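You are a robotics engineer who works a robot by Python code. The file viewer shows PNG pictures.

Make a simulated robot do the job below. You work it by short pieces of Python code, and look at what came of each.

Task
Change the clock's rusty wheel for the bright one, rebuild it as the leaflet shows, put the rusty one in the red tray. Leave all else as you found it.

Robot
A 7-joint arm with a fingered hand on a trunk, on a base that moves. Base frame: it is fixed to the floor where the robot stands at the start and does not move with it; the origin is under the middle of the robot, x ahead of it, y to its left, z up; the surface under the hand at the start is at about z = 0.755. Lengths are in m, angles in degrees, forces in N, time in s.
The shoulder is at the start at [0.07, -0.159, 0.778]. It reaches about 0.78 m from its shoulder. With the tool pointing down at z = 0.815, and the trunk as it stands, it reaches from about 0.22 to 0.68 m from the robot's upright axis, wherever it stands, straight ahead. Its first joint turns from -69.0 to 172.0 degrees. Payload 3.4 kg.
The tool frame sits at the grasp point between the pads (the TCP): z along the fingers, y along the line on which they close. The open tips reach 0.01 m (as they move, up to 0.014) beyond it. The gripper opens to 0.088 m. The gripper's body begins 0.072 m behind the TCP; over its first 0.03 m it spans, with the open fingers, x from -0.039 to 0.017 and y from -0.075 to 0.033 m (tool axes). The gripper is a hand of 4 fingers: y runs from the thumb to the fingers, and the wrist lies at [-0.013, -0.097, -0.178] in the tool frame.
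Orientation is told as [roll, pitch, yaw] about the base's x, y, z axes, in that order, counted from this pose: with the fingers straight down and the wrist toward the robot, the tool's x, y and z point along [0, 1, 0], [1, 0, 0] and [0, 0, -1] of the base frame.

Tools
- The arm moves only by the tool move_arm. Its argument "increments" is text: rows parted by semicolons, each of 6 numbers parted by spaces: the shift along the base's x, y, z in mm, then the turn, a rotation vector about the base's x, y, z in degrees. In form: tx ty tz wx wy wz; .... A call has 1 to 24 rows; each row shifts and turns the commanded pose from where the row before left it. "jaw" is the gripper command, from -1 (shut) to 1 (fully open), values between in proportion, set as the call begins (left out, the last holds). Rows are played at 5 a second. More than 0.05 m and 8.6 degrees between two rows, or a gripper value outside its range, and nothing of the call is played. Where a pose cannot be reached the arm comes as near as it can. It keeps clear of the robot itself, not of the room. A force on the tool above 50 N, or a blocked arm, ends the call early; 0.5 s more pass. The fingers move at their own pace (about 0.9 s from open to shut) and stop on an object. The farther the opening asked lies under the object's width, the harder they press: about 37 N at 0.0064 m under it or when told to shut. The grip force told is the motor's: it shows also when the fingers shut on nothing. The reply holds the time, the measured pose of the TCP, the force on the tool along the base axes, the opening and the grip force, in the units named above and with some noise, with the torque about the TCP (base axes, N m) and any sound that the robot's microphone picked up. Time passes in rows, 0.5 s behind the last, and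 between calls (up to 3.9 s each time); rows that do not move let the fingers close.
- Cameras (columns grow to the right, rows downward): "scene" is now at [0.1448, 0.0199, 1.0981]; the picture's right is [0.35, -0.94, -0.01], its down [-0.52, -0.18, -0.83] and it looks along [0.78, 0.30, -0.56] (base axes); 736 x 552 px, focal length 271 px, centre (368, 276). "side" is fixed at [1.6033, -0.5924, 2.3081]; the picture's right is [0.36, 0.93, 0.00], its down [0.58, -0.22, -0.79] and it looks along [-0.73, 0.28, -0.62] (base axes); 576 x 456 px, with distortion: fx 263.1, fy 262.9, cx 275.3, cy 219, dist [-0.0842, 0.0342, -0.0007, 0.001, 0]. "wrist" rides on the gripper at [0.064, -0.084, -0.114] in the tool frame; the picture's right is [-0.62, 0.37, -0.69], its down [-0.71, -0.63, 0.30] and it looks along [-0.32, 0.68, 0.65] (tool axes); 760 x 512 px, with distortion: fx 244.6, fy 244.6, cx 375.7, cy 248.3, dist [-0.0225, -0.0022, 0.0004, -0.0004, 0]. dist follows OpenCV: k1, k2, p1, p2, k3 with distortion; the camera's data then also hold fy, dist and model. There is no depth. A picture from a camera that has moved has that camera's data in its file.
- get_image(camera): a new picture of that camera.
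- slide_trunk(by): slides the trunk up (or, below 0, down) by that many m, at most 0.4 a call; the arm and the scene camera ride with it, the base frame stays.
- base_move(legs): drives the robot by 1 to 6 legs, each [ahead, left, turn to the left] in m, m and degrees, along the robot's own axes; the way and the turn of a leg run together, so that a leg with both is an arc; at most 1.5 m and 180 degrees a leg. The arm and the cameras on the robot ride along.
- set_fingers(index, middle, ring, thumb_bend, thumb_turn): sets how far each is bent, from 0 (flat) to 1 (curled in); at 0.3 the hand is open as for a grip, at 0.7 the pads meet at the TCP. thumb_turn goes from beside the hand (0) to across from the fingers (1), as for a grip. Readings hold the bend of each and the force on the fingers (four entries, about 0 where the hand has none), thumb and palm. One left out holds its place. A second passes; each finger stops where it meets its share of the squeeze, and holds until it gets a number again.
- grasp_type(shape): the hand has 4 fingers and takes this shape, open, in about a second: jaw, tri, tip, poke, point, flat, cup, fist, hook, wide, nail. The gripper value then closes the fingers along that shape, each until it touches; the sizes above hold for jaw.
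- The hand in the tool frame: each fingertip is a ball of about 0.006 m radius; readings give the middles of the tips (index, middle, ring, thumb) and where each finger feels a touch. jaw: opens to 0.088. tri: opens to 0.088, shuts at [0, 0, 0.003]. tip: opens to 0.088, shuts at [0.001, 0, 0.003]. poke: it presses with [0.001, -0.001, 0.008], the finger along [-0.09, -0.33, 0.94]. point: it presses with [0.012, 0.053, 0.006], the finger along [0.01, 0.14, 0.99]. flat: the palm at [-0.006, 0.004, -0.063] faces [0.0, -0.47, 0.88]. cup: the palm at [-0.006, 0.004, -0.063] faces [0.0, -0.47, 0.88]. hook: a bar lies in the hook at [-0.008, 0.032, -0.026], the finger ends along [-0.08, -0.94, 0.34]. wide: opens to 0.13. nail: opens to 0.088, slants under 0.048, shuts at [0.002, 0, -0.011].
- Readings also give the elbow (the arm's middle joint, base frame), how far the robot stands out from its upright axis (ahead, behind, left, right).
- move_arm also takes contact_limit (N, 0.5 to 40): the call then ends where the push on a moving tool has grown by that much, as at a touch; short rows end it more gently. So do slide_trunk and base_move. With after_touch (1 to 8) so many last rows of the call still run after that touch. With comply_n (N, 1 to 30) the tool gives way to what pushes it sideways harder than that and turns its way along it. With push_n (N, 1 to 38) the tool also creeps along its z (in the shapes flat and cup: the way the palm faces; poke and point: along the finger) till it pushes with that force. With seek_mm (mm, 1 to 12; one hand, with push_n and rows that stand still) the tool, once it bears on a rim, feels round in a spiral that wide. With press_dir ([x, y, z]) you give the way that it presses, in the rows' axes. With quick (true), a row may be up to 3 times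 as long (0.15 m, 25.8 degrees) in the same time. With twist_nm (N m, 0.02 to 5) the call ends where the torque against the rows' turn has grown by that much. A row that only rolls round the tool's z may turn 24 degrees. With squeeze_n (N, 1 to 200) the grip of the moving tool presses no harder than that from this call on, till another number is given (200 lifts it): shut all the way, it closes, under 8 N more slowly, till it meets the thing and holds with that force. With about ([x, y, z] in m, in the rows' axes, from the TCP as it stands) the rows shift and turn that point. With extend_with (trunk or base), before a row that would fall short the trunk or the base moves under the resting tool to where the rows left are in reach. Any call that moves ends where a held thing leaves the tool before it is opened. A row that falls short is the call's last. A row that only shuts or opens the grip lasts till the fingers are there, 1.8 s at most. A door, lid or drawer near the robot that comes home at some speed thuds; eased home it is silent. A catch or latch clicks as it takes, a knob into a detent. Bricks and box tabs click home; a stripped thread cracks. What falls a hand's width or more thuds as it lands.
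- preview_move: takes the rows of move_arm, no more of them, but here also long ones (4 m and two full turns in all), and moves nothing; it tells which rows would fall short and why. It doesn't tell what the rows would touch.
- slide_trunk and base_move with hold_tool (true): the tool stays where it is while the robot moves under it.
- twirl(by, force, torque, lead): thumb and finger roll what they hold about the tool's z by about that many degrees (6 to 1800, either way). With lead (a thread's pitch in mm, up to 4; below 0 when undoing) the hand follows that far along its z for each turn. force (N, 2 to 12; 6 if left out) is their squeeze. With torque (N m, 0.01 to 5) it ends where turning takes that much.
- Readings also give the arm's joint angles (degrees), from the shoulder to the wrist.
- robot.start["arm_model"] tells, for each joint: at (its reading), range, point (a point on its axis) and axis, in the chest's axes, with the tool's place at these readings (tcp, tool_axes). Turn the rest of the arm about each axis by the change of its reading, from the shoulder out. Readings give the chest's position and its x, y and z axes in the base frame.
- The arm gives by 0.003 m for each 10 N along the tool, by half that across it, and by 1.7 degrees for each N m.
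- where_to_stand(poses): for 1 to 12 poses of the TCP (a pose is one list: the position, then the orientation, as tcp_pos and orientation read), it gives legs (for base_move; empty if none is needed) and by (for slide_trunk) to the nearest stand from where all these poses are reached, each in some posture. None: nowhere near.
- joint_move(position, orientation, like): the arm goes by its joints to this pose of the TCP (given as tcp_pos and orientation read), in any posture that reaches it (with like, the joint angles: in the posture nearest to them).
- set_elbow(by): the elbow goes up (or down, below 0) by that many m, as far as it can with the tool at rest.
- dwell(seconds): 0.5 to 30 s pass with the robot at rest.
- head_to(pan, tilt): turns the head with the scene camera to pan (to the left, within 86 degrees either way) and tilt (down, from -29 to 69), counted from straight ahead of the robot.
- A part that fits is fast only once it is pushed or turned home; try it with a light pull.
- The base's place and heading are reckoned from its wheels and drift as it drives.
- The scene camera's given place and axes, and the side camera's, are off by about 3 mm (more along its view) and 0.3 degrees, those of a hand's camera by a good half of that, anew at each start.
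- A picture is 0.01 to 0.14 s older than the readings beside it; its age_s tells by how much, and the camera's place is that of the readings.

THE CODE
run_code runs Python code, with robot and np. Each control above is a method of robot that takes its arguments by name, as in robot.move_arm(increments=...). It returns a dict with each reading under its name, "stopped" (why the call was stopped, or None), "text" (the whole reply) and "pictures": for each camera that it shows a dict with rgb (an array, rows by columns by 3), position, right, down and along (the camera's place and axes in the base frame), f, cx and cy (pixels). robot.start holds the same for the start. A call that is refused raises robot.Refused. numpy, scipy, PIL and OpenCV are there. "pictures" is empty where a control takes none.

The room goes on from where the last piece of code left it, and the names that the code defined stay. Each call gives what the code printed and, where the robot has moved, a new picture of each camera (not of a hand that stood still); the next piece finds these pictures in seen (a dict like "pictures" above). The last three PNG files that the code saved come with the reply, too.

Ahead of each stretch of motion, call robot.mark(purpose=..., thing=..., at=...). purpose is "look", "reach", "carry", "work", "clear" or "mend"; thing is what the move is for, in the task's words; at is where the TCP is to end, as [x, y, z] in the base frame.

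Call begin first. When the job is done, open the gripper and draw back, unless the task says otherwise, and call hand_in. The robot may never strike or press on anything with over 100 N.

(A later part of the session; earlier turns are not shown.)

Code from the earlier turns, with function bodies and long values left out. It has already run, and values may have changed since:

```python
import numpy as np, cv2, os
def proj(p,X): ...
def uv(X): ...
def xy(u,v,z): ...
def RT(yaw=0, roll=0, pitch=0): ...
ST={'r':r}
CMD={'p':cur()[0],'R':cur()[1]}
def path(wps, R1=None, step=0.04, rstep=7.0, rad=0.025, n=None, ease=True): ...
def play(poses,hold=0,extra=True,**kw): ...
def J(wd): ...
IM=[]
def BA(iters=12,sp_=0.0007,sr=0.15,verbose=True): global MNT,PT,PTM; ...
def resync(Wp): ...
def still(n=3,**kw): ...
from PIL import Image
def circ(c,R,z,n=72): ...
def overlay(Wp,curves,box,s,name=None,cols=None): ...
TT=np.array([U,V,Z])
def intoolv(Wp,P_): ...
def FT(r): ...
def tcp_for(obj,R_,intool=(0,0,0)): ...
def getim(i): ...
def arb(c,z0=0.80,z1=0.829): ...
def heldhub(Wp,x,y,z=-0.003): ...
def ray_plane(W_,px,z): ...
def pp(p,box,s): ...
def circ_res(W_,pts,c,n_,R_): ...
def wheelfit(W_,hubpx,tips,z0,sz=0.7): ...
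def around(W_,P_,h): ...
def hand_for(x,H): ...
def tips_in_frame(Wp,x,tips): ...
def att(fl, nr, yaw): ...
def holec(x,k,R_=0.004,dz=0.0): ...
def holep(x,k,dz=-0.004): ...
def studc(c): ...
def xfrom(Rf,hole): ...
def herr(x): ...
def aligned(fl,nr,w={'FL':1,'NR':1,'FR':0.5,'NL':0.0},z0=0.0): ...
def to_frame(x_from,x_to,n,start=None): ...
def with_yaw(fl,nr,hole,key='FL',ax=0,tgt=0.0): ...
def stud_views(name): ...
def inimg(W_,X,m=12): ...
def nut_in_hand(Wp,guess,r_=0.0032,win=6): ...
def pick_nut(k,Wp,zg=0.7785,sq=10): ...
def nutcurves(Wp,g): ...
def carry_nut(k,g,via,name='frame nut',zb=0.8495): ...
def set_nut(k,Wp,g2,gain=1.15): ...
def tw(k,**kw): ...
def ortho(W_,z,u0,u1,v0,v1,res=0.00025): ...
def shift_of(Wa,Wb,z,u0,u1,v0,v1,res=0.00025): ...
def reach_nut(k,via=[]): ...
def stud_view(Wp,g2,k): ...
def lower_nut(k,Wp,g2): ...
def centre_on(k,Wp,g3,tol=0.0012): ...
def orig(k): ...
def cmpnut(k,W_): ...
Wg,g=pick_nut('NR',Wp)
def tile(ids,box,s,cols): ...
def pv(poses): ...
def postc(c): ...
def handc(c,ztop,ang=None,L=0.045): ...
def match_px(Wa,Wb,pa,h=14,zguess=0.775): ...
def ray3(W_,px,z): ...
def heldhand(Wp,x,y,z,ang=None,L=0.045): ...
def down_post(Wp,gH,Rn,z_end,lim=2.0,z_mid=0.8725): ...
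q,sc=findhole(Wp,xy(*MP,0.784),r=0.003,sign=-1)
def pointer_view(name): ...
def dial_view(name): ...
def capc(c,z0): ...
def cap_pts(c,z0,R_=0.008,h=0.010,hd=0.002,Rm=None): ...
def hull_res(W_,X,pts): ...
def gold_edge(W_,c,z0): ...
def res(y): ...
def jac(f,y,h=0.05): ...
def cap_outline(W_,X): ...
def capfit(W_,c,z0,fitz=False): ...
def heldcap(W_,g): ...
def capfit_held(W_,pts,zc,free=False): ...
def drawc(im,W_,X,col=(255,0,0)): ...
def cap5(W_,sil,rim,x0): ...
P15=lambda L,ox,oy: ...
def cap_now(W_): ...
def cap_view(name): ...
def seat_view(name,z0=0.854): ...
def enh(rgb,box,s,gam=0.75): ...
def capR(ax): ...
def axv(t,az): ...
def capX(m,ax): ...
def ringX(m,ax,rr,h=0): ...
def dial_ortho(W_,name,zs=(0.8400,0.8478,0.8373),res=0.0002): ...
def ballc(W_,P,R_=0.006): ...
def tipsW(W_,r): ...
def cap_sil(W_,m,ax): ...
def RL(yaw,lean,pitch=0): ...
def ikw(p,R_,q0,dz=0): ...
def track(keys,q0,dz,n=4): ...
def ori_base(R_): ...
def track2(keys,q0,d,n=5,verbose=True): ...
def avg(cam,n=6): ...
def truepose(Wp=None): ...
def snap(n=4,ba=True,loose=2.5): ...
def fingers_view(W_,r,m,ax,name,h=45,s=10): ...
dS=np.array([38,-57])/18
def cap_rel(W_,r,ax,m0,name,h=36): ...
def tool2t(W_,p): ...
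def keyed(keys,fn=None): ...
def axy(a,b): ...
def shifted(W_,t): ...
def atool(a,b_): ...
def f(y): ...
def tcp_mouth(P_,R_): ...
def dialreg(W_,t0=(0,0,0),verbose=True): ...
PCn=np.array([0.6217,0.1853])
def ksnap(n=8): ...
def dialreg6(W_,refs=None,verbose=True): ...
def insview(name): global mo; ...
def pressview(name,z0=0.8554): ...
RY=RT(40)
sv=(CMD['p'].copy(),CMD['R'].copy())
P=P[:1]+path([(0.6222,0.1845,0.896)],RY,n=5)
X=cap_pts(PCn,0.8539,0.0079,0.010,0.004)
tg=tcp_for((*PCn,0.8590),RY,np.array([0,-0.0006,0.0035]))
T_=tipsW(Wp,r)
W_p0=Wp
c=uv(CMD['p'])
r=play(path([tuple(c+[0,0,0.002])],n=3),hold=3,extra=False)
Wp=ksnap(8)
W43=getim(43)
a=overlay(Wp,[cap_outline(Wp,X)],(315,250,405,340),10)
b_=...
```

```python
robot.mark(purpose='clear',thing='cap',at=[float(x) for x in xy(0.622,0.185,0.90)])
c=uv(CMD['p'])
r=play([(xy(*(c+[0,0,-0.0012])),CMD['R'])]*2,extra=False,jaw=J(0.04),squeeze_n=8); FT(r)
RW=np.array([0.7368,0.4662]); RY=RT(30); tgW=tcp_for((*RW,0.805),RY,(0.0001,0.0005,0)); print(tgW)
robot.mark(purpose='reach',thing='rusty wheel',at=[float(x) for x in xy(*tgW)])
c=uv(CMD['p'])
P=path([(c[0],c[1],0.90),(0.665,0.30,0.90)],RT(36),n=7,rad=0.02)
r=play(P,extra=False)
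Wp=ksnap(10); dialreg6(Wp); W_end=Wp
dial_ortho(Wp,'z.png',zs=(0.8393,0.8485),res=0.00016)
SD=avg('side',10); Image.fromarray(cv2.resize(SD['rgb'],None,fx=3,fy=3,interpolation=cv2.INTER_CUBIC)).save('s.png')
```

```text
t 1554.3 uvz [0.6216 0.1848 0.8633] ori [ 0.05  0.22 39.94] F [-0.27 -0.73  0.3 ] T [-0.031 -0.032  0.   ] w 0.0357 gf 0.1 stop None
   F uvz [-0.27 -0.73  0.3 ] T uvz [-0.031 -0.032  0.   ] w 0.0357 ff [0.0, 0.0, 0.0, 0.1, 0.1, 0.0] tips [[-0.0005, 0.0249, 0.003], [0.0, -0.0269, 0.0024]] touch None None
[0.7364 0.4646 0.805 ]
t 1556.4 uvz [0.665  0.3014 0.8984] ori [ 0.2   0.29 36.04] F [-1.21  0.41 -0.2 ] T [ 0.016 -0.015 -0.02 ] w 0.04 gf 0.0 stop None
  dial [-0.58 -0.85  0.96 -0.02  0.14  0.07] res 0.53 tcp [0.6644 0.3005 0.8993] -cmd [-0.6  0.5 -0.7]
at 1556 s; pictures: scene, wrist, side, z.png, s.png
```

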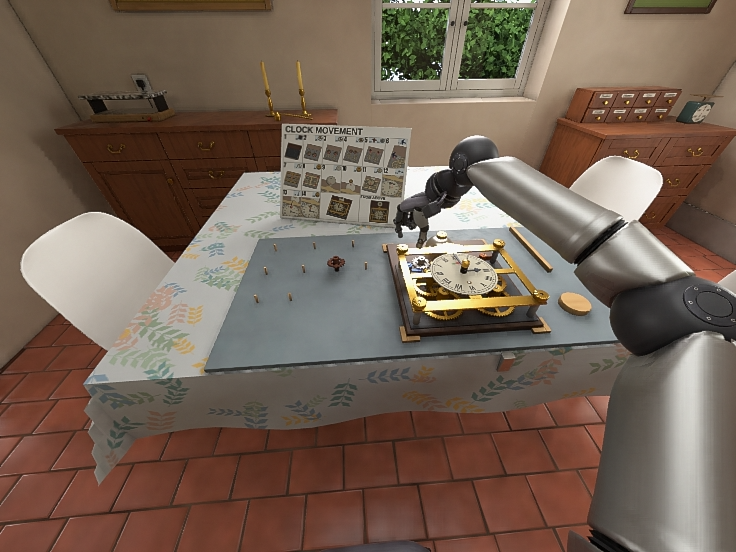

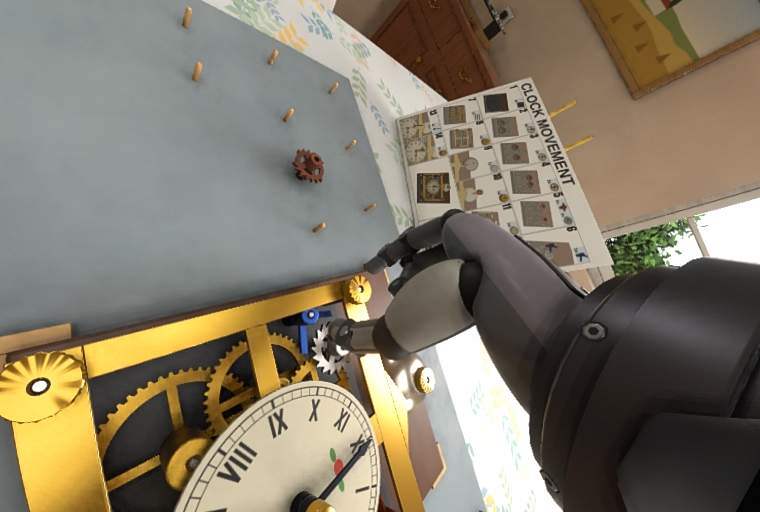

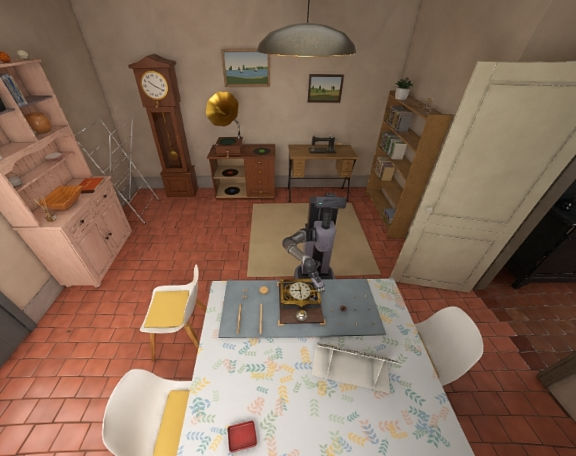

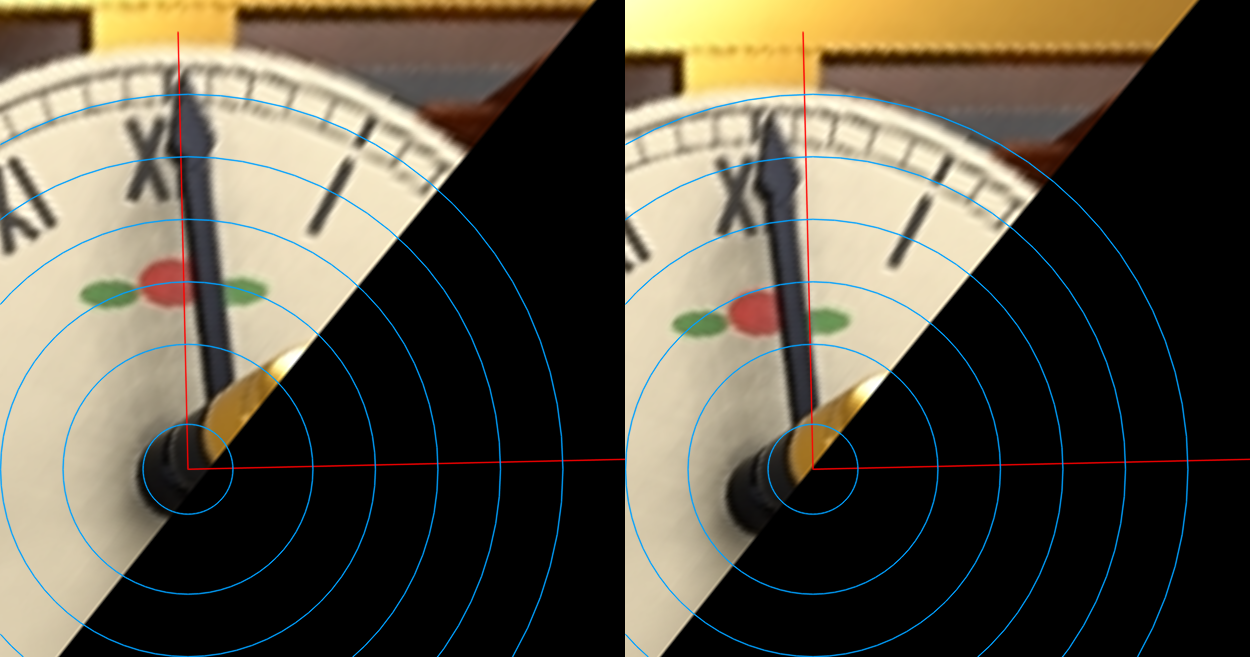

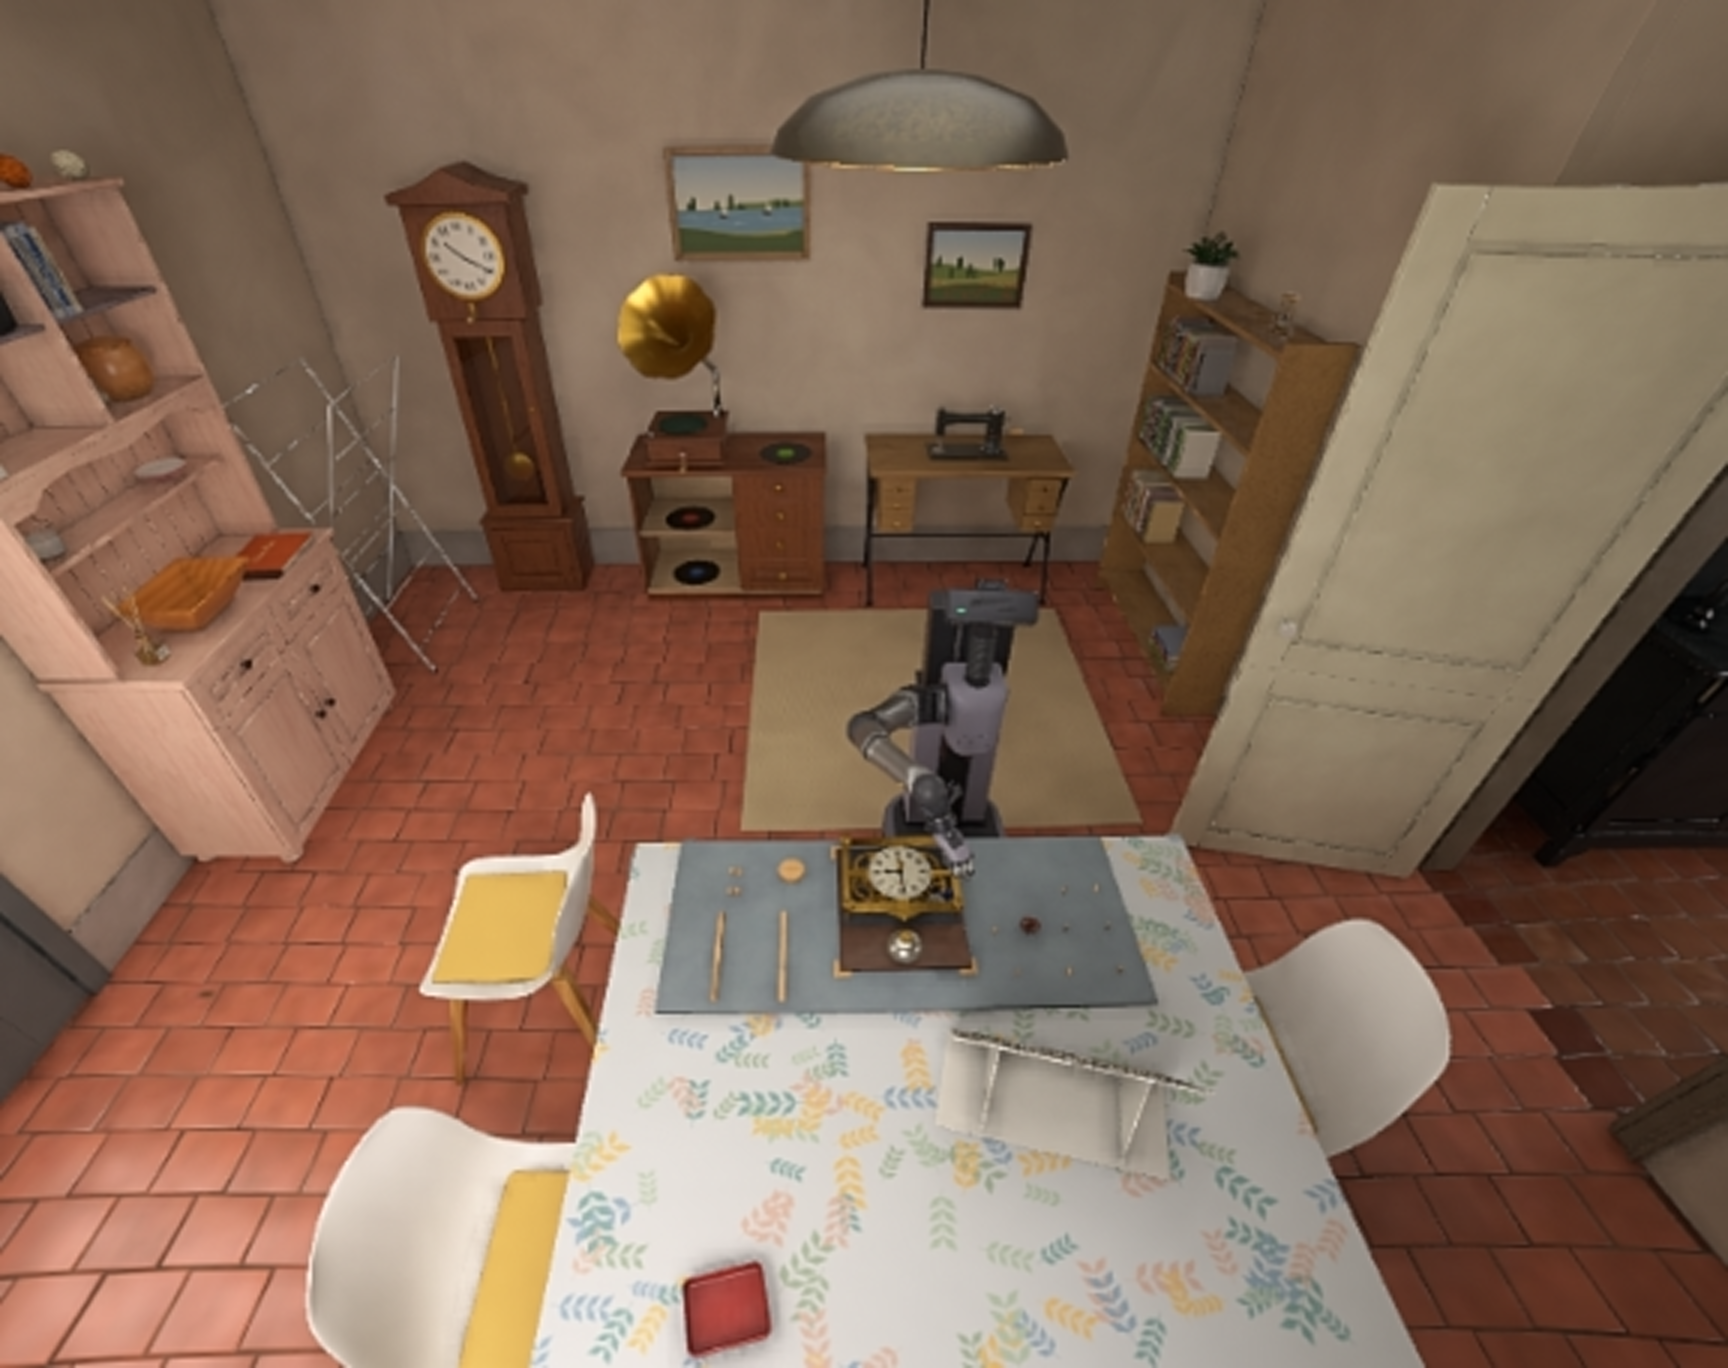

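```python
S=avg('scene',16); S2=dict(S); d2=dS+[-0.85,0]; S2['cx']=S['cx']+d2[0]; S2['cy']=S['cy']+d2[1]
def line(a_,z0,z1,L=0.056): return np.array([xy(PCn[0]+s*np.cos(np.radians(a_)),PCn[1]+s*np.sin(np.radians(a_)),z0+(z1-z0)*s/L) for s in np.linspace(0.007,L,8)])
ims=[]
for W_,h in ((W_end,50),(W_p0,25),(getim(205),50),(S2,12.5)):
    hh=int(np.ceil(h)); q=proj(W_,xy(PCn[0]+0.034,PCn[1]+0.002,0.847))[0]; x0=int(q[0])-hh; y0=min(int(q[1])-hh,W_['rgb'].shape[0]-2*hh)
    im=overlay(W_,[line(1.3,0.8478,0.8478),line(6,0.8478,0.8478)],(x0,y0,x0+2*hh,y0+2*hh),450//hh,cols=[(255,0,0),(0,120,255)]); ims.append(cv2.resize(im,(900,900)))
Image.fromarray(np.vstack([np.hstack(ims[:2]),np.hstack(ims[2:])])).save('z.png')
```

```text
at 1556 s; pictures: z.png
```

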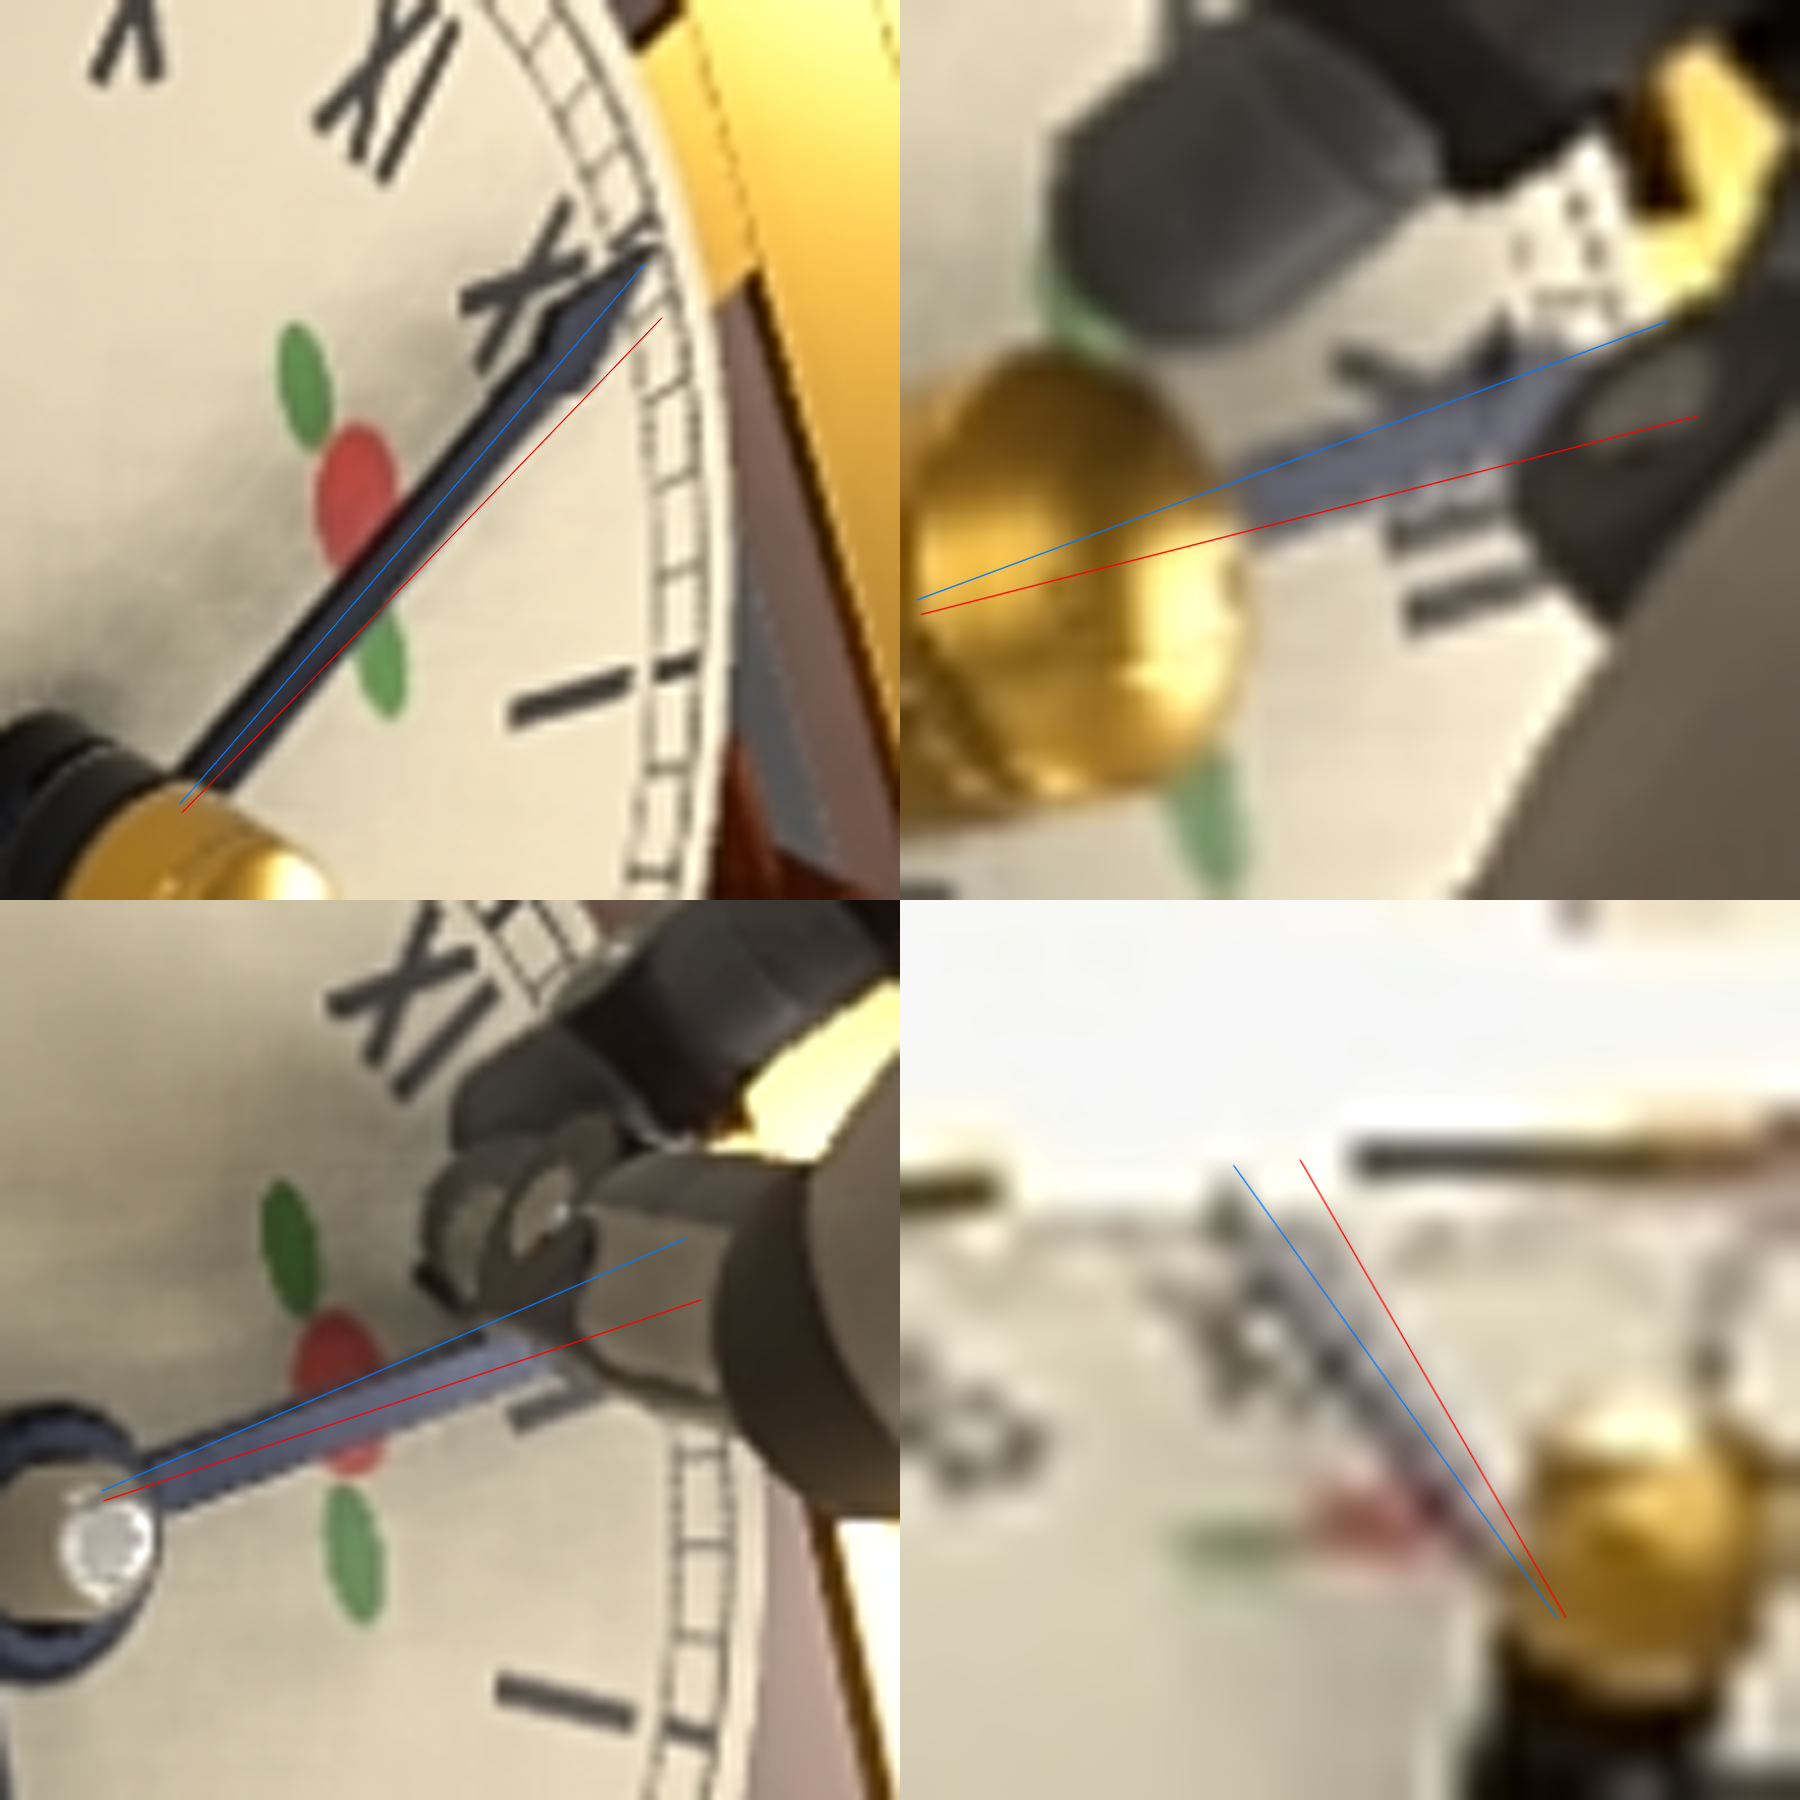

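```python
r=ST['r']; resync(Wp); RN=RT(36,0,-3)
th_t=np.array(r['fingertips'][3]); print(th_t)
s0=tcp_for((0.6635,0.2070,0.8488),RN,th_t); s1=tcp_for((0.6635,0.1990,0.8488),RN,th_t); print(s0,s1,'index z',s0[2]+(RN@np.array(r['fingertips'][0]))[2])
robot.mark(purpose='mend',thing='minute hand, crept off XII',at=[float(x) for x in xy(*s1)])
r=play(path([(s0[0],s0[1]+0.006,0.868),tuple(s0+[0,0.001,0]),tuple(s0+[0,-0.002,0])],RN,n=8,rad=0.012),hold=1,extra=False); FT(r)
Wp=ksnap(8); dialreg6(Wp); print(tipsW(Wp,r)[3])
dial_ortho(Wp,'z.png',zs=(0.8393,0.8478),res=0.00016)
```

```text
[ 0.     -0.027   0.0025]
[0.6853 0.2215 0.8527] [0.6853 0.2135 0.8527] index z 0.851463475536152
t 1558.4 uvz [0.6857 0.2188 0.8531] ori [-0.33 -3.16 35.94] F [-0.42  0.27  0.4 ] T [-0.009 -0.003  0.   ] w 0.04 gf 0.1 stop None
   F uvz [-0.42  0.27  0.4 ] T uvz [-0.009 -0.003  0.   ] w 0.04 ff [0.0, 0.0, 0.0, 0.0, 0.0, 0.0] tips [[-0.0004, 0.0265, 0.0026], [0.0, -0.027, 0.0025]] touch None None
  dial [-0.3   1.02  0.34  0.69  0.08  0.26] res 0.65 tcp [0.6854 0.2198 0.8534] -cmd [0.1 0.3 0.7]
[0.6636 0.2053 0.8493]
at 1558 s; pictures: scene, wrist, side, z.png
```

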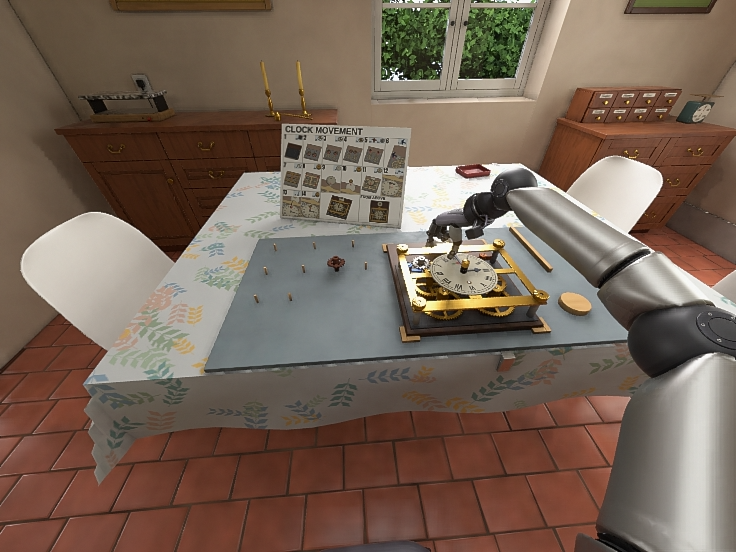

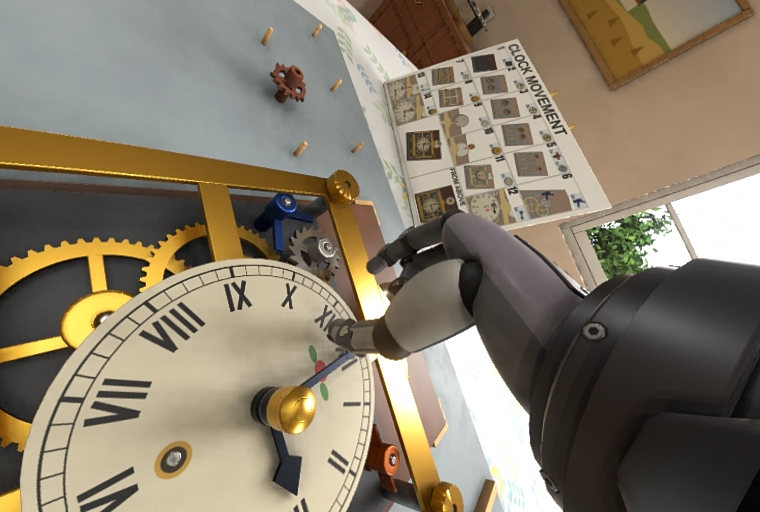

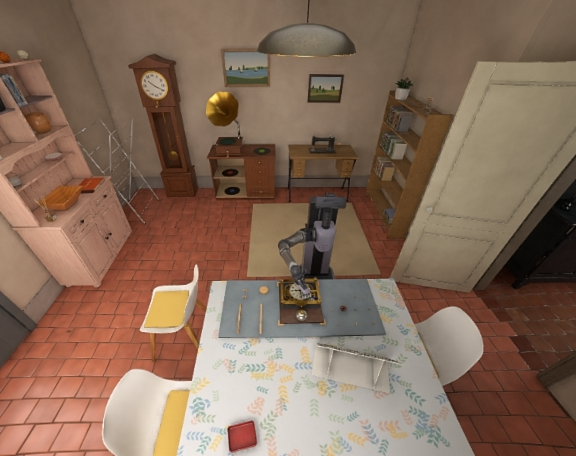

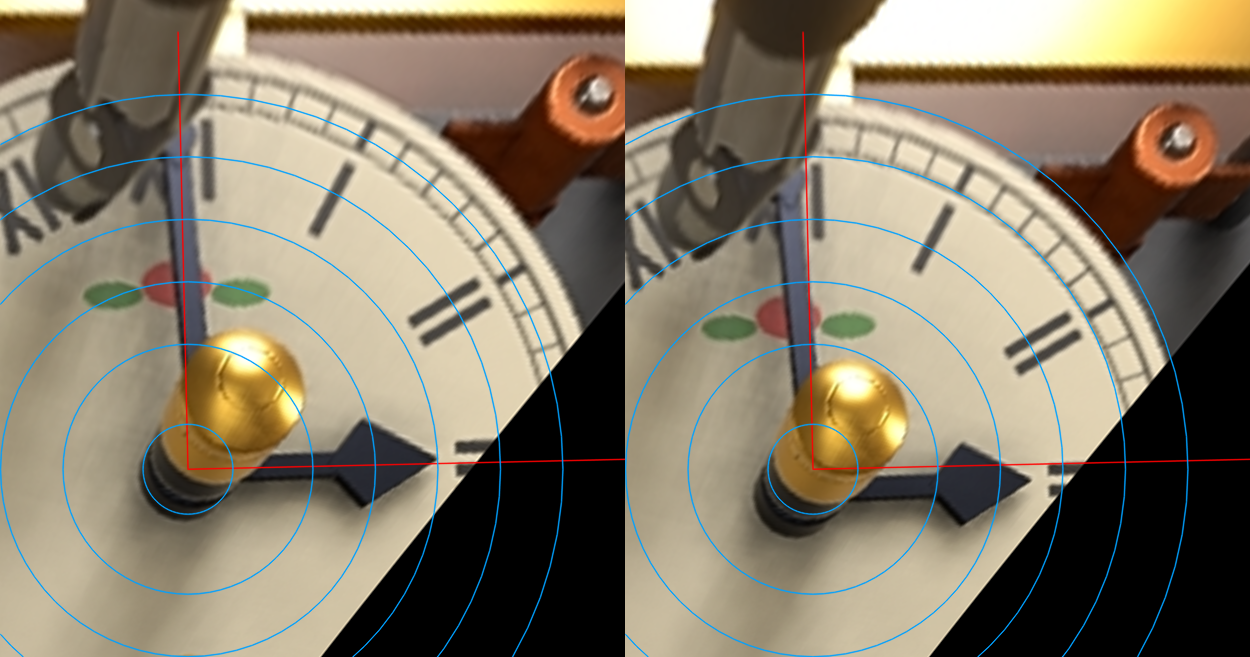

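```python
c=uv(CMD['p'])
r=play(path([tuple(c+[0,-0.0074,0])],n=5),hold=1,extra=False,contact_limit=3); FT(r)
Wp=ksnap(8); dialreg6(Wp); print(tipsW(Wp,r)[3])
dial_ortho(Wp,'z.png',zs=(0.8393,0.8478),res=0.00016)
```

```text
t 1559.8 uvz [0.686  0.2133 0.8532] ori [-0.27 -3.13 35.89] F [ 0.02 -0.63  0.7 ] T [ 0.013 -0.006  0.02 ] w 0.04 gf 0.0 stop None
   F uvz [ 0.02 -0.63  0.7 ] T uvz [ 0.013 -0.006  0.02 ] w 0.04 ff [0.1, 0.0, 0.1, 0.0, 0.1, 0.0] tips [[-0.0004, 0.0265, 0.0026], [0.0, -0.027, 0.0025]] touch None None
  dial [-0.48 -0.12 -1.12  0.29 -0.1   0.26] res 0.64 tcp [0.6856 0.2129 0.8523] -cmd [ 0.3  0.9 -0.4]
[0.6639 0.1984 0.8483]
at 1560 s; pictures: scene, wrist, side, z.png
```

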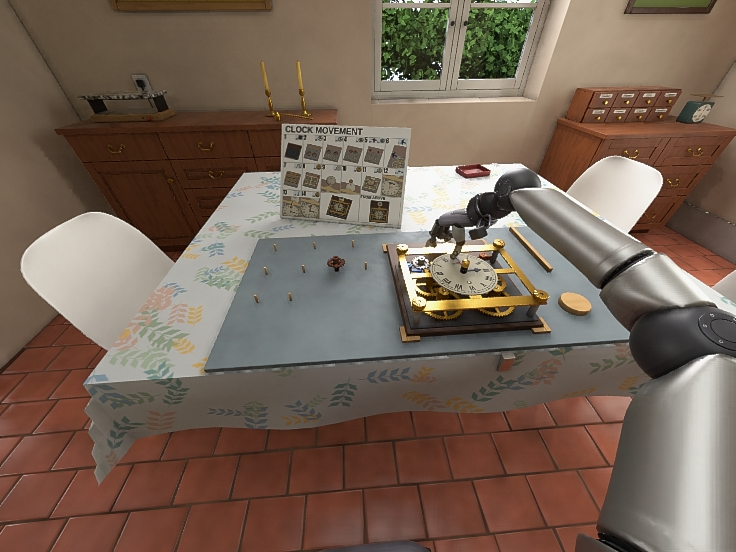

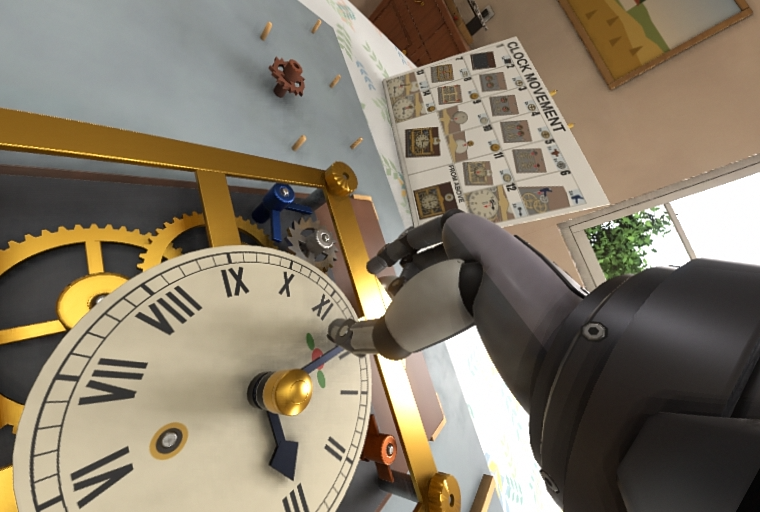

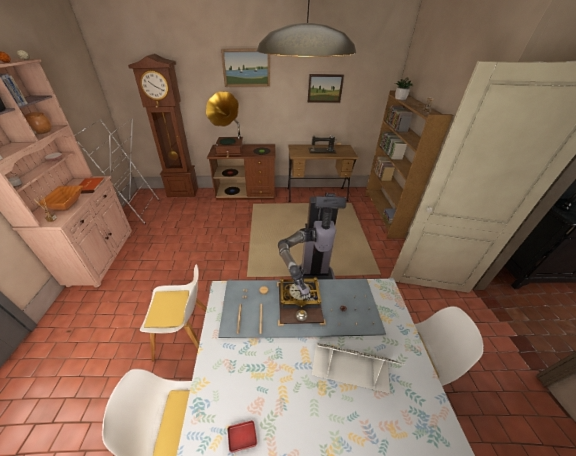

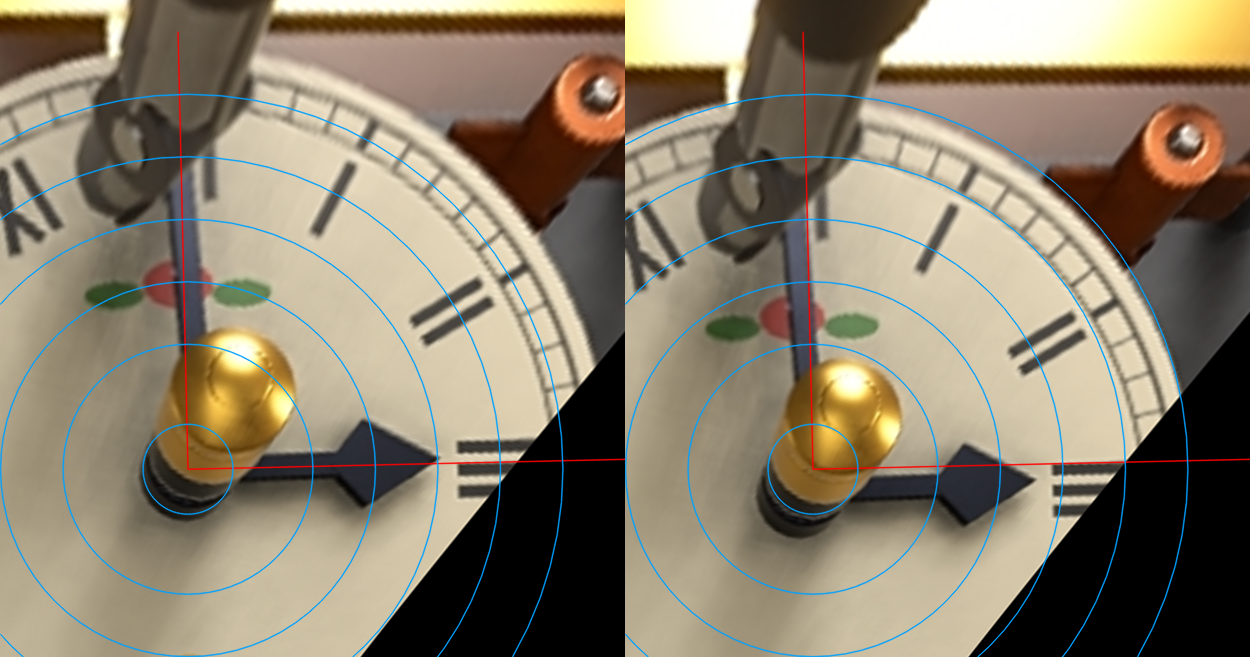

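```python
c=uv(CMD['p'])
r=play(path([tuple(c+[0,-0.0016,0])],n=2),hold=1,extra=False,contact_limit=3); FT(r)
Wp=ksnap(8); dialreg6(Wp); print(tipsW(Wp,r)[3])
dial_ortho(Wp,'z.png',zs=(0.8393,0.8478),res=0.00016)
# floor plan from the fixed camera, for the drive to the tray
def plan(z,res=0.005,u0=-0.8,u1=2.2,v0=-2.0,v1=1.2):
    im=ortho(SD,z,u0,u1,v0,v1,res).copy()
    for g in np.arange(-2,2.3,0.5):
        y=int((u1-g)/res); x=int((v1-g)/res)
        cv2.line(im,(0,y),(im.shape[1],y),(0,255,255),1); cv2.line(im,(x,0),(x,im.shape[0]),(0,255,255),1)
        cv2.putText(im,'u%.1f'%g,(2,y-2),0,0.45,(255,255,255)); cv2.putText(im,'v%.1f'%g,(x+2,im.shape[0]-4),0,0.45,(255,255,255))
    return im
Image.fromarray(np.hstack([plan(0),plan(0.45),plan(0.762)])).save('s.png')
```

```text
t 1561.0 uvz [0.6864 0.2112 0.8532] ori [-0.22 -3.06 35.85] F [-0.34 -0.23  0.6 ] T [ 0.035 -0.009  0.02 ] w 0.04 gf 0.1 stop None
   F uvz [-0.34 -0.23  0.6 ] T uvz [ 0.035 -0.009  0.02 ] w 0.04 ff [0.1, 0.1, 0.0, 0.0, 0.1, 0.0] tips [[-0.0004, 0.0265, 0.0026], [0.0, -0.027, 0.0025]] touch None None
  dial [-0.24 -0.18 -0.86  0.31 -0.17  0.26] res 0.65 tcp [0.6861 0.2111 0.8523] -cmd [ 0.8  0.6 -0.4]
[0.6644 0.1966 0.8483]
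at 1561 s; pictures: scene, wrist, side, z.png, s.png
```

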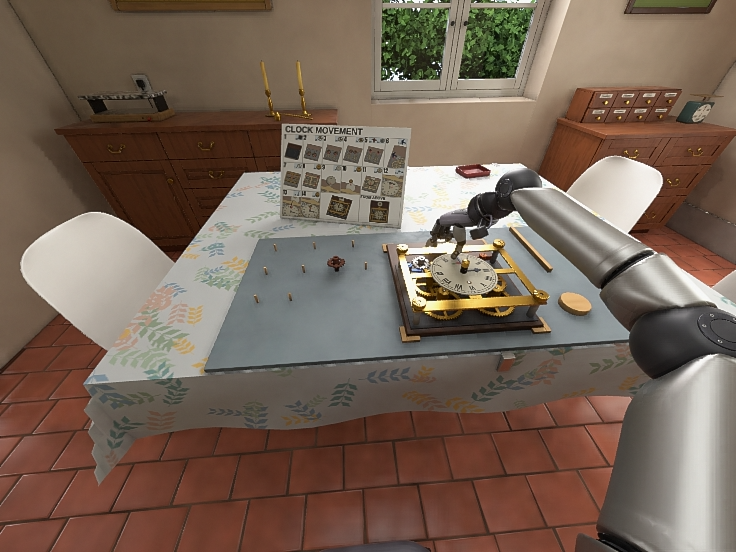

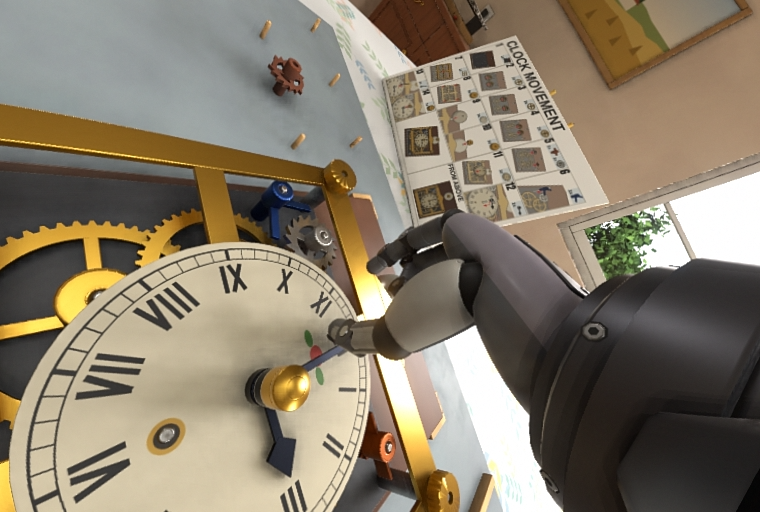

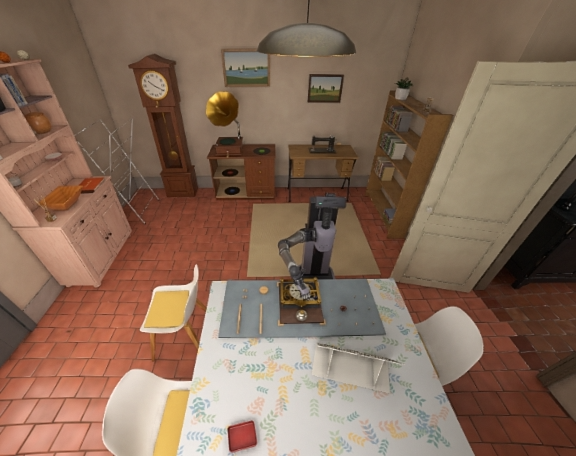

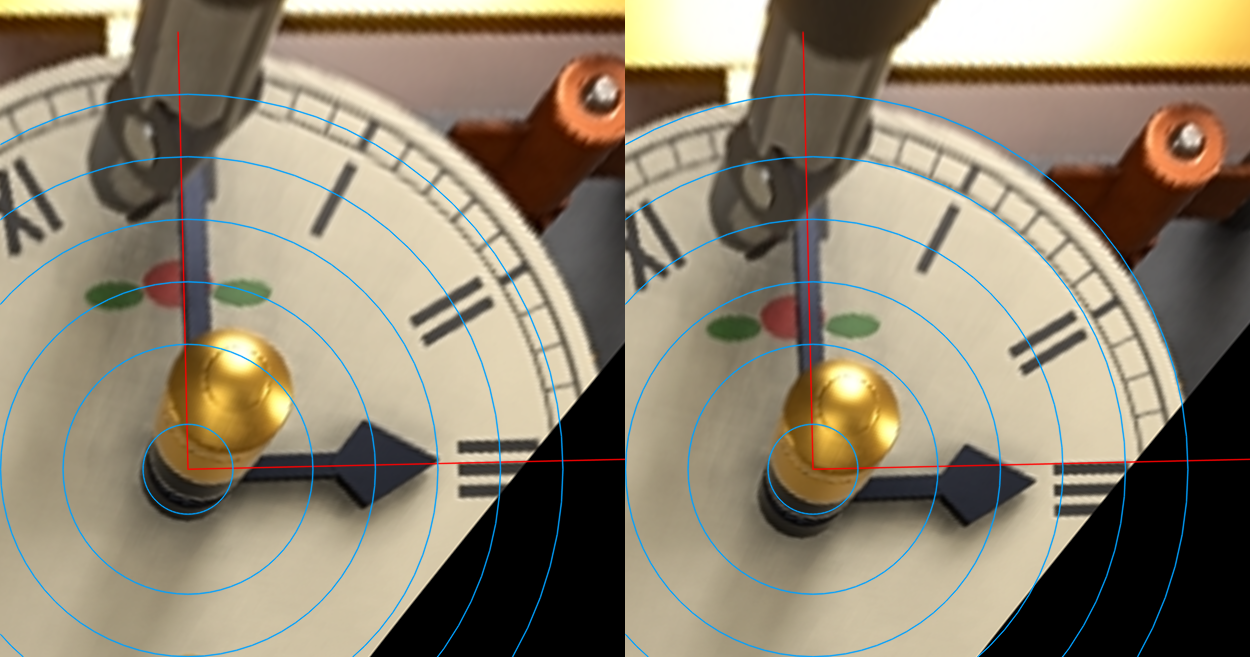

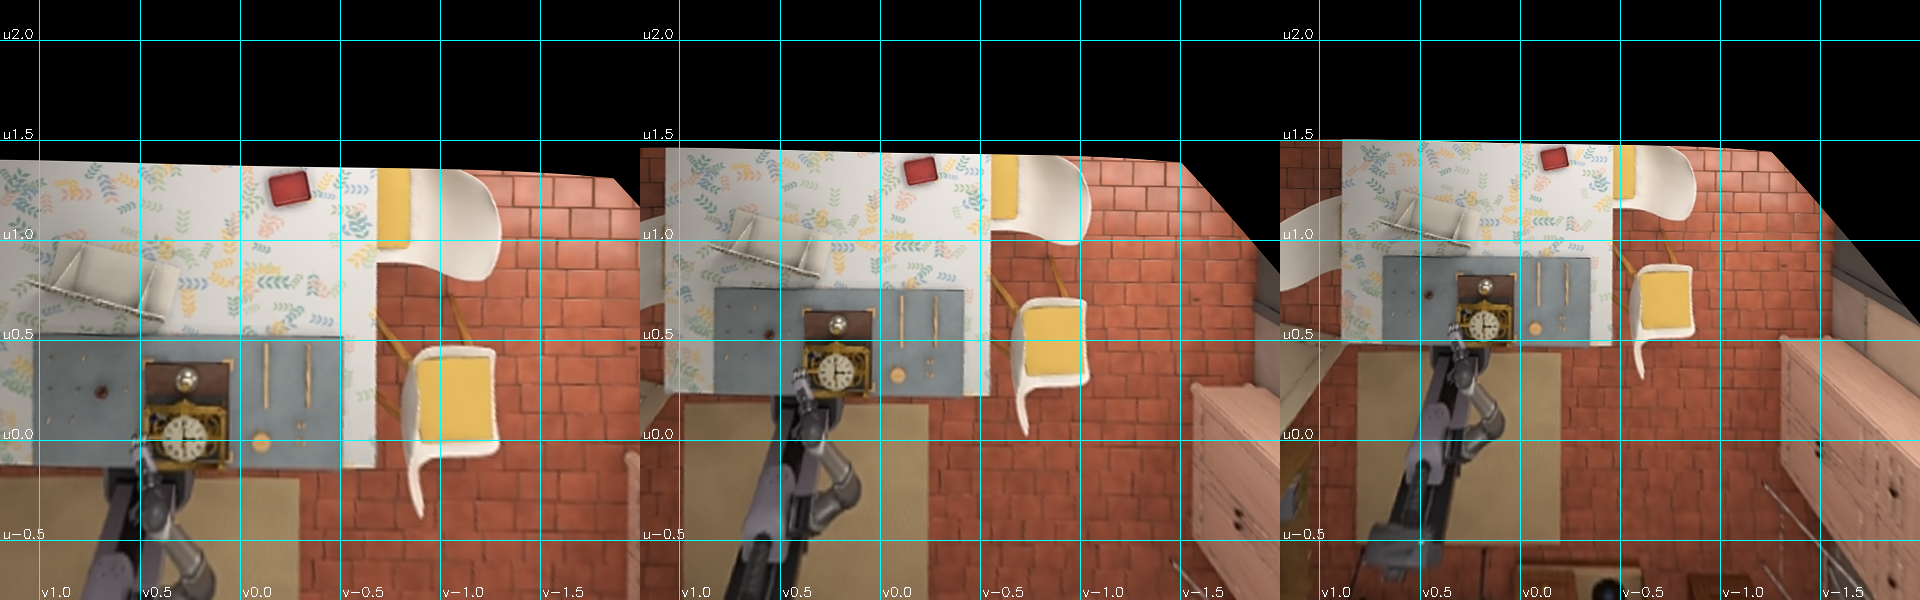

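```python
ims=[]
for i in (222,212+7):
    pass
W_=getim(222)
C=[circ(RW,0.0077,0.8075),circ(RW,0.022,0.795),circ(RW,0.006,0.7677)]
a=overlay(W_,C,around(W_,(*RW,0.79),36),12); b_=enh(W_['rgb'],around(W_,(*RW,0.79),36),12,0.6)
Image.fromarray(np.hstack([a,b_])).save('z.png')
import matplotlib; matplotlib.use('Agg'); import matplotlib.pyplot as plt
Pq=PT@TT.T; g=(np.abs(Pq).max(1)<5)
fig,axs=plt.subplots(figsize=(11,10)); sc=axs.scatter(-Pq[g,1],Pq[g,0],c=np.clip(Pq[g,2],0,1.6),s=3,cmap='jet'); plt.colorbar(sc); axs.set_aspect('equal'); axs.grid(); axs.set_xlabel('-v'); axs.set_ylabel('u'); axs.set_xlim(-2.5,3); axs.set_ylim(-1,4); fig.savefig('w.png',dpi=100)
print([k for k in robot.start['pictures']])
Image.fromarray(cv2.resize(robot.start['pictures']['scene']['rgb'],None,fx=2,fy=2,interpolation=cv2.INTER_CUBIC)).save('s.png')
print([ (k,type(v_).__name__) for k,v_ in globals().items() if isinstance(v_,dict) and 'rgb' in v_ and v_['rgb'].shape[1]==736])
```

```text
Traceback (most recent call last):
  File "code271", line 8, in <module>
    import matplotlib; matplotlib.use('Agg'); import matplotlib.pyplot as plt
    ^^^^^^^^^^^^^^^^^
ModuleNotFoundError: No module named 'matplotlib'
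at 1561 s; pictures: z.png
```

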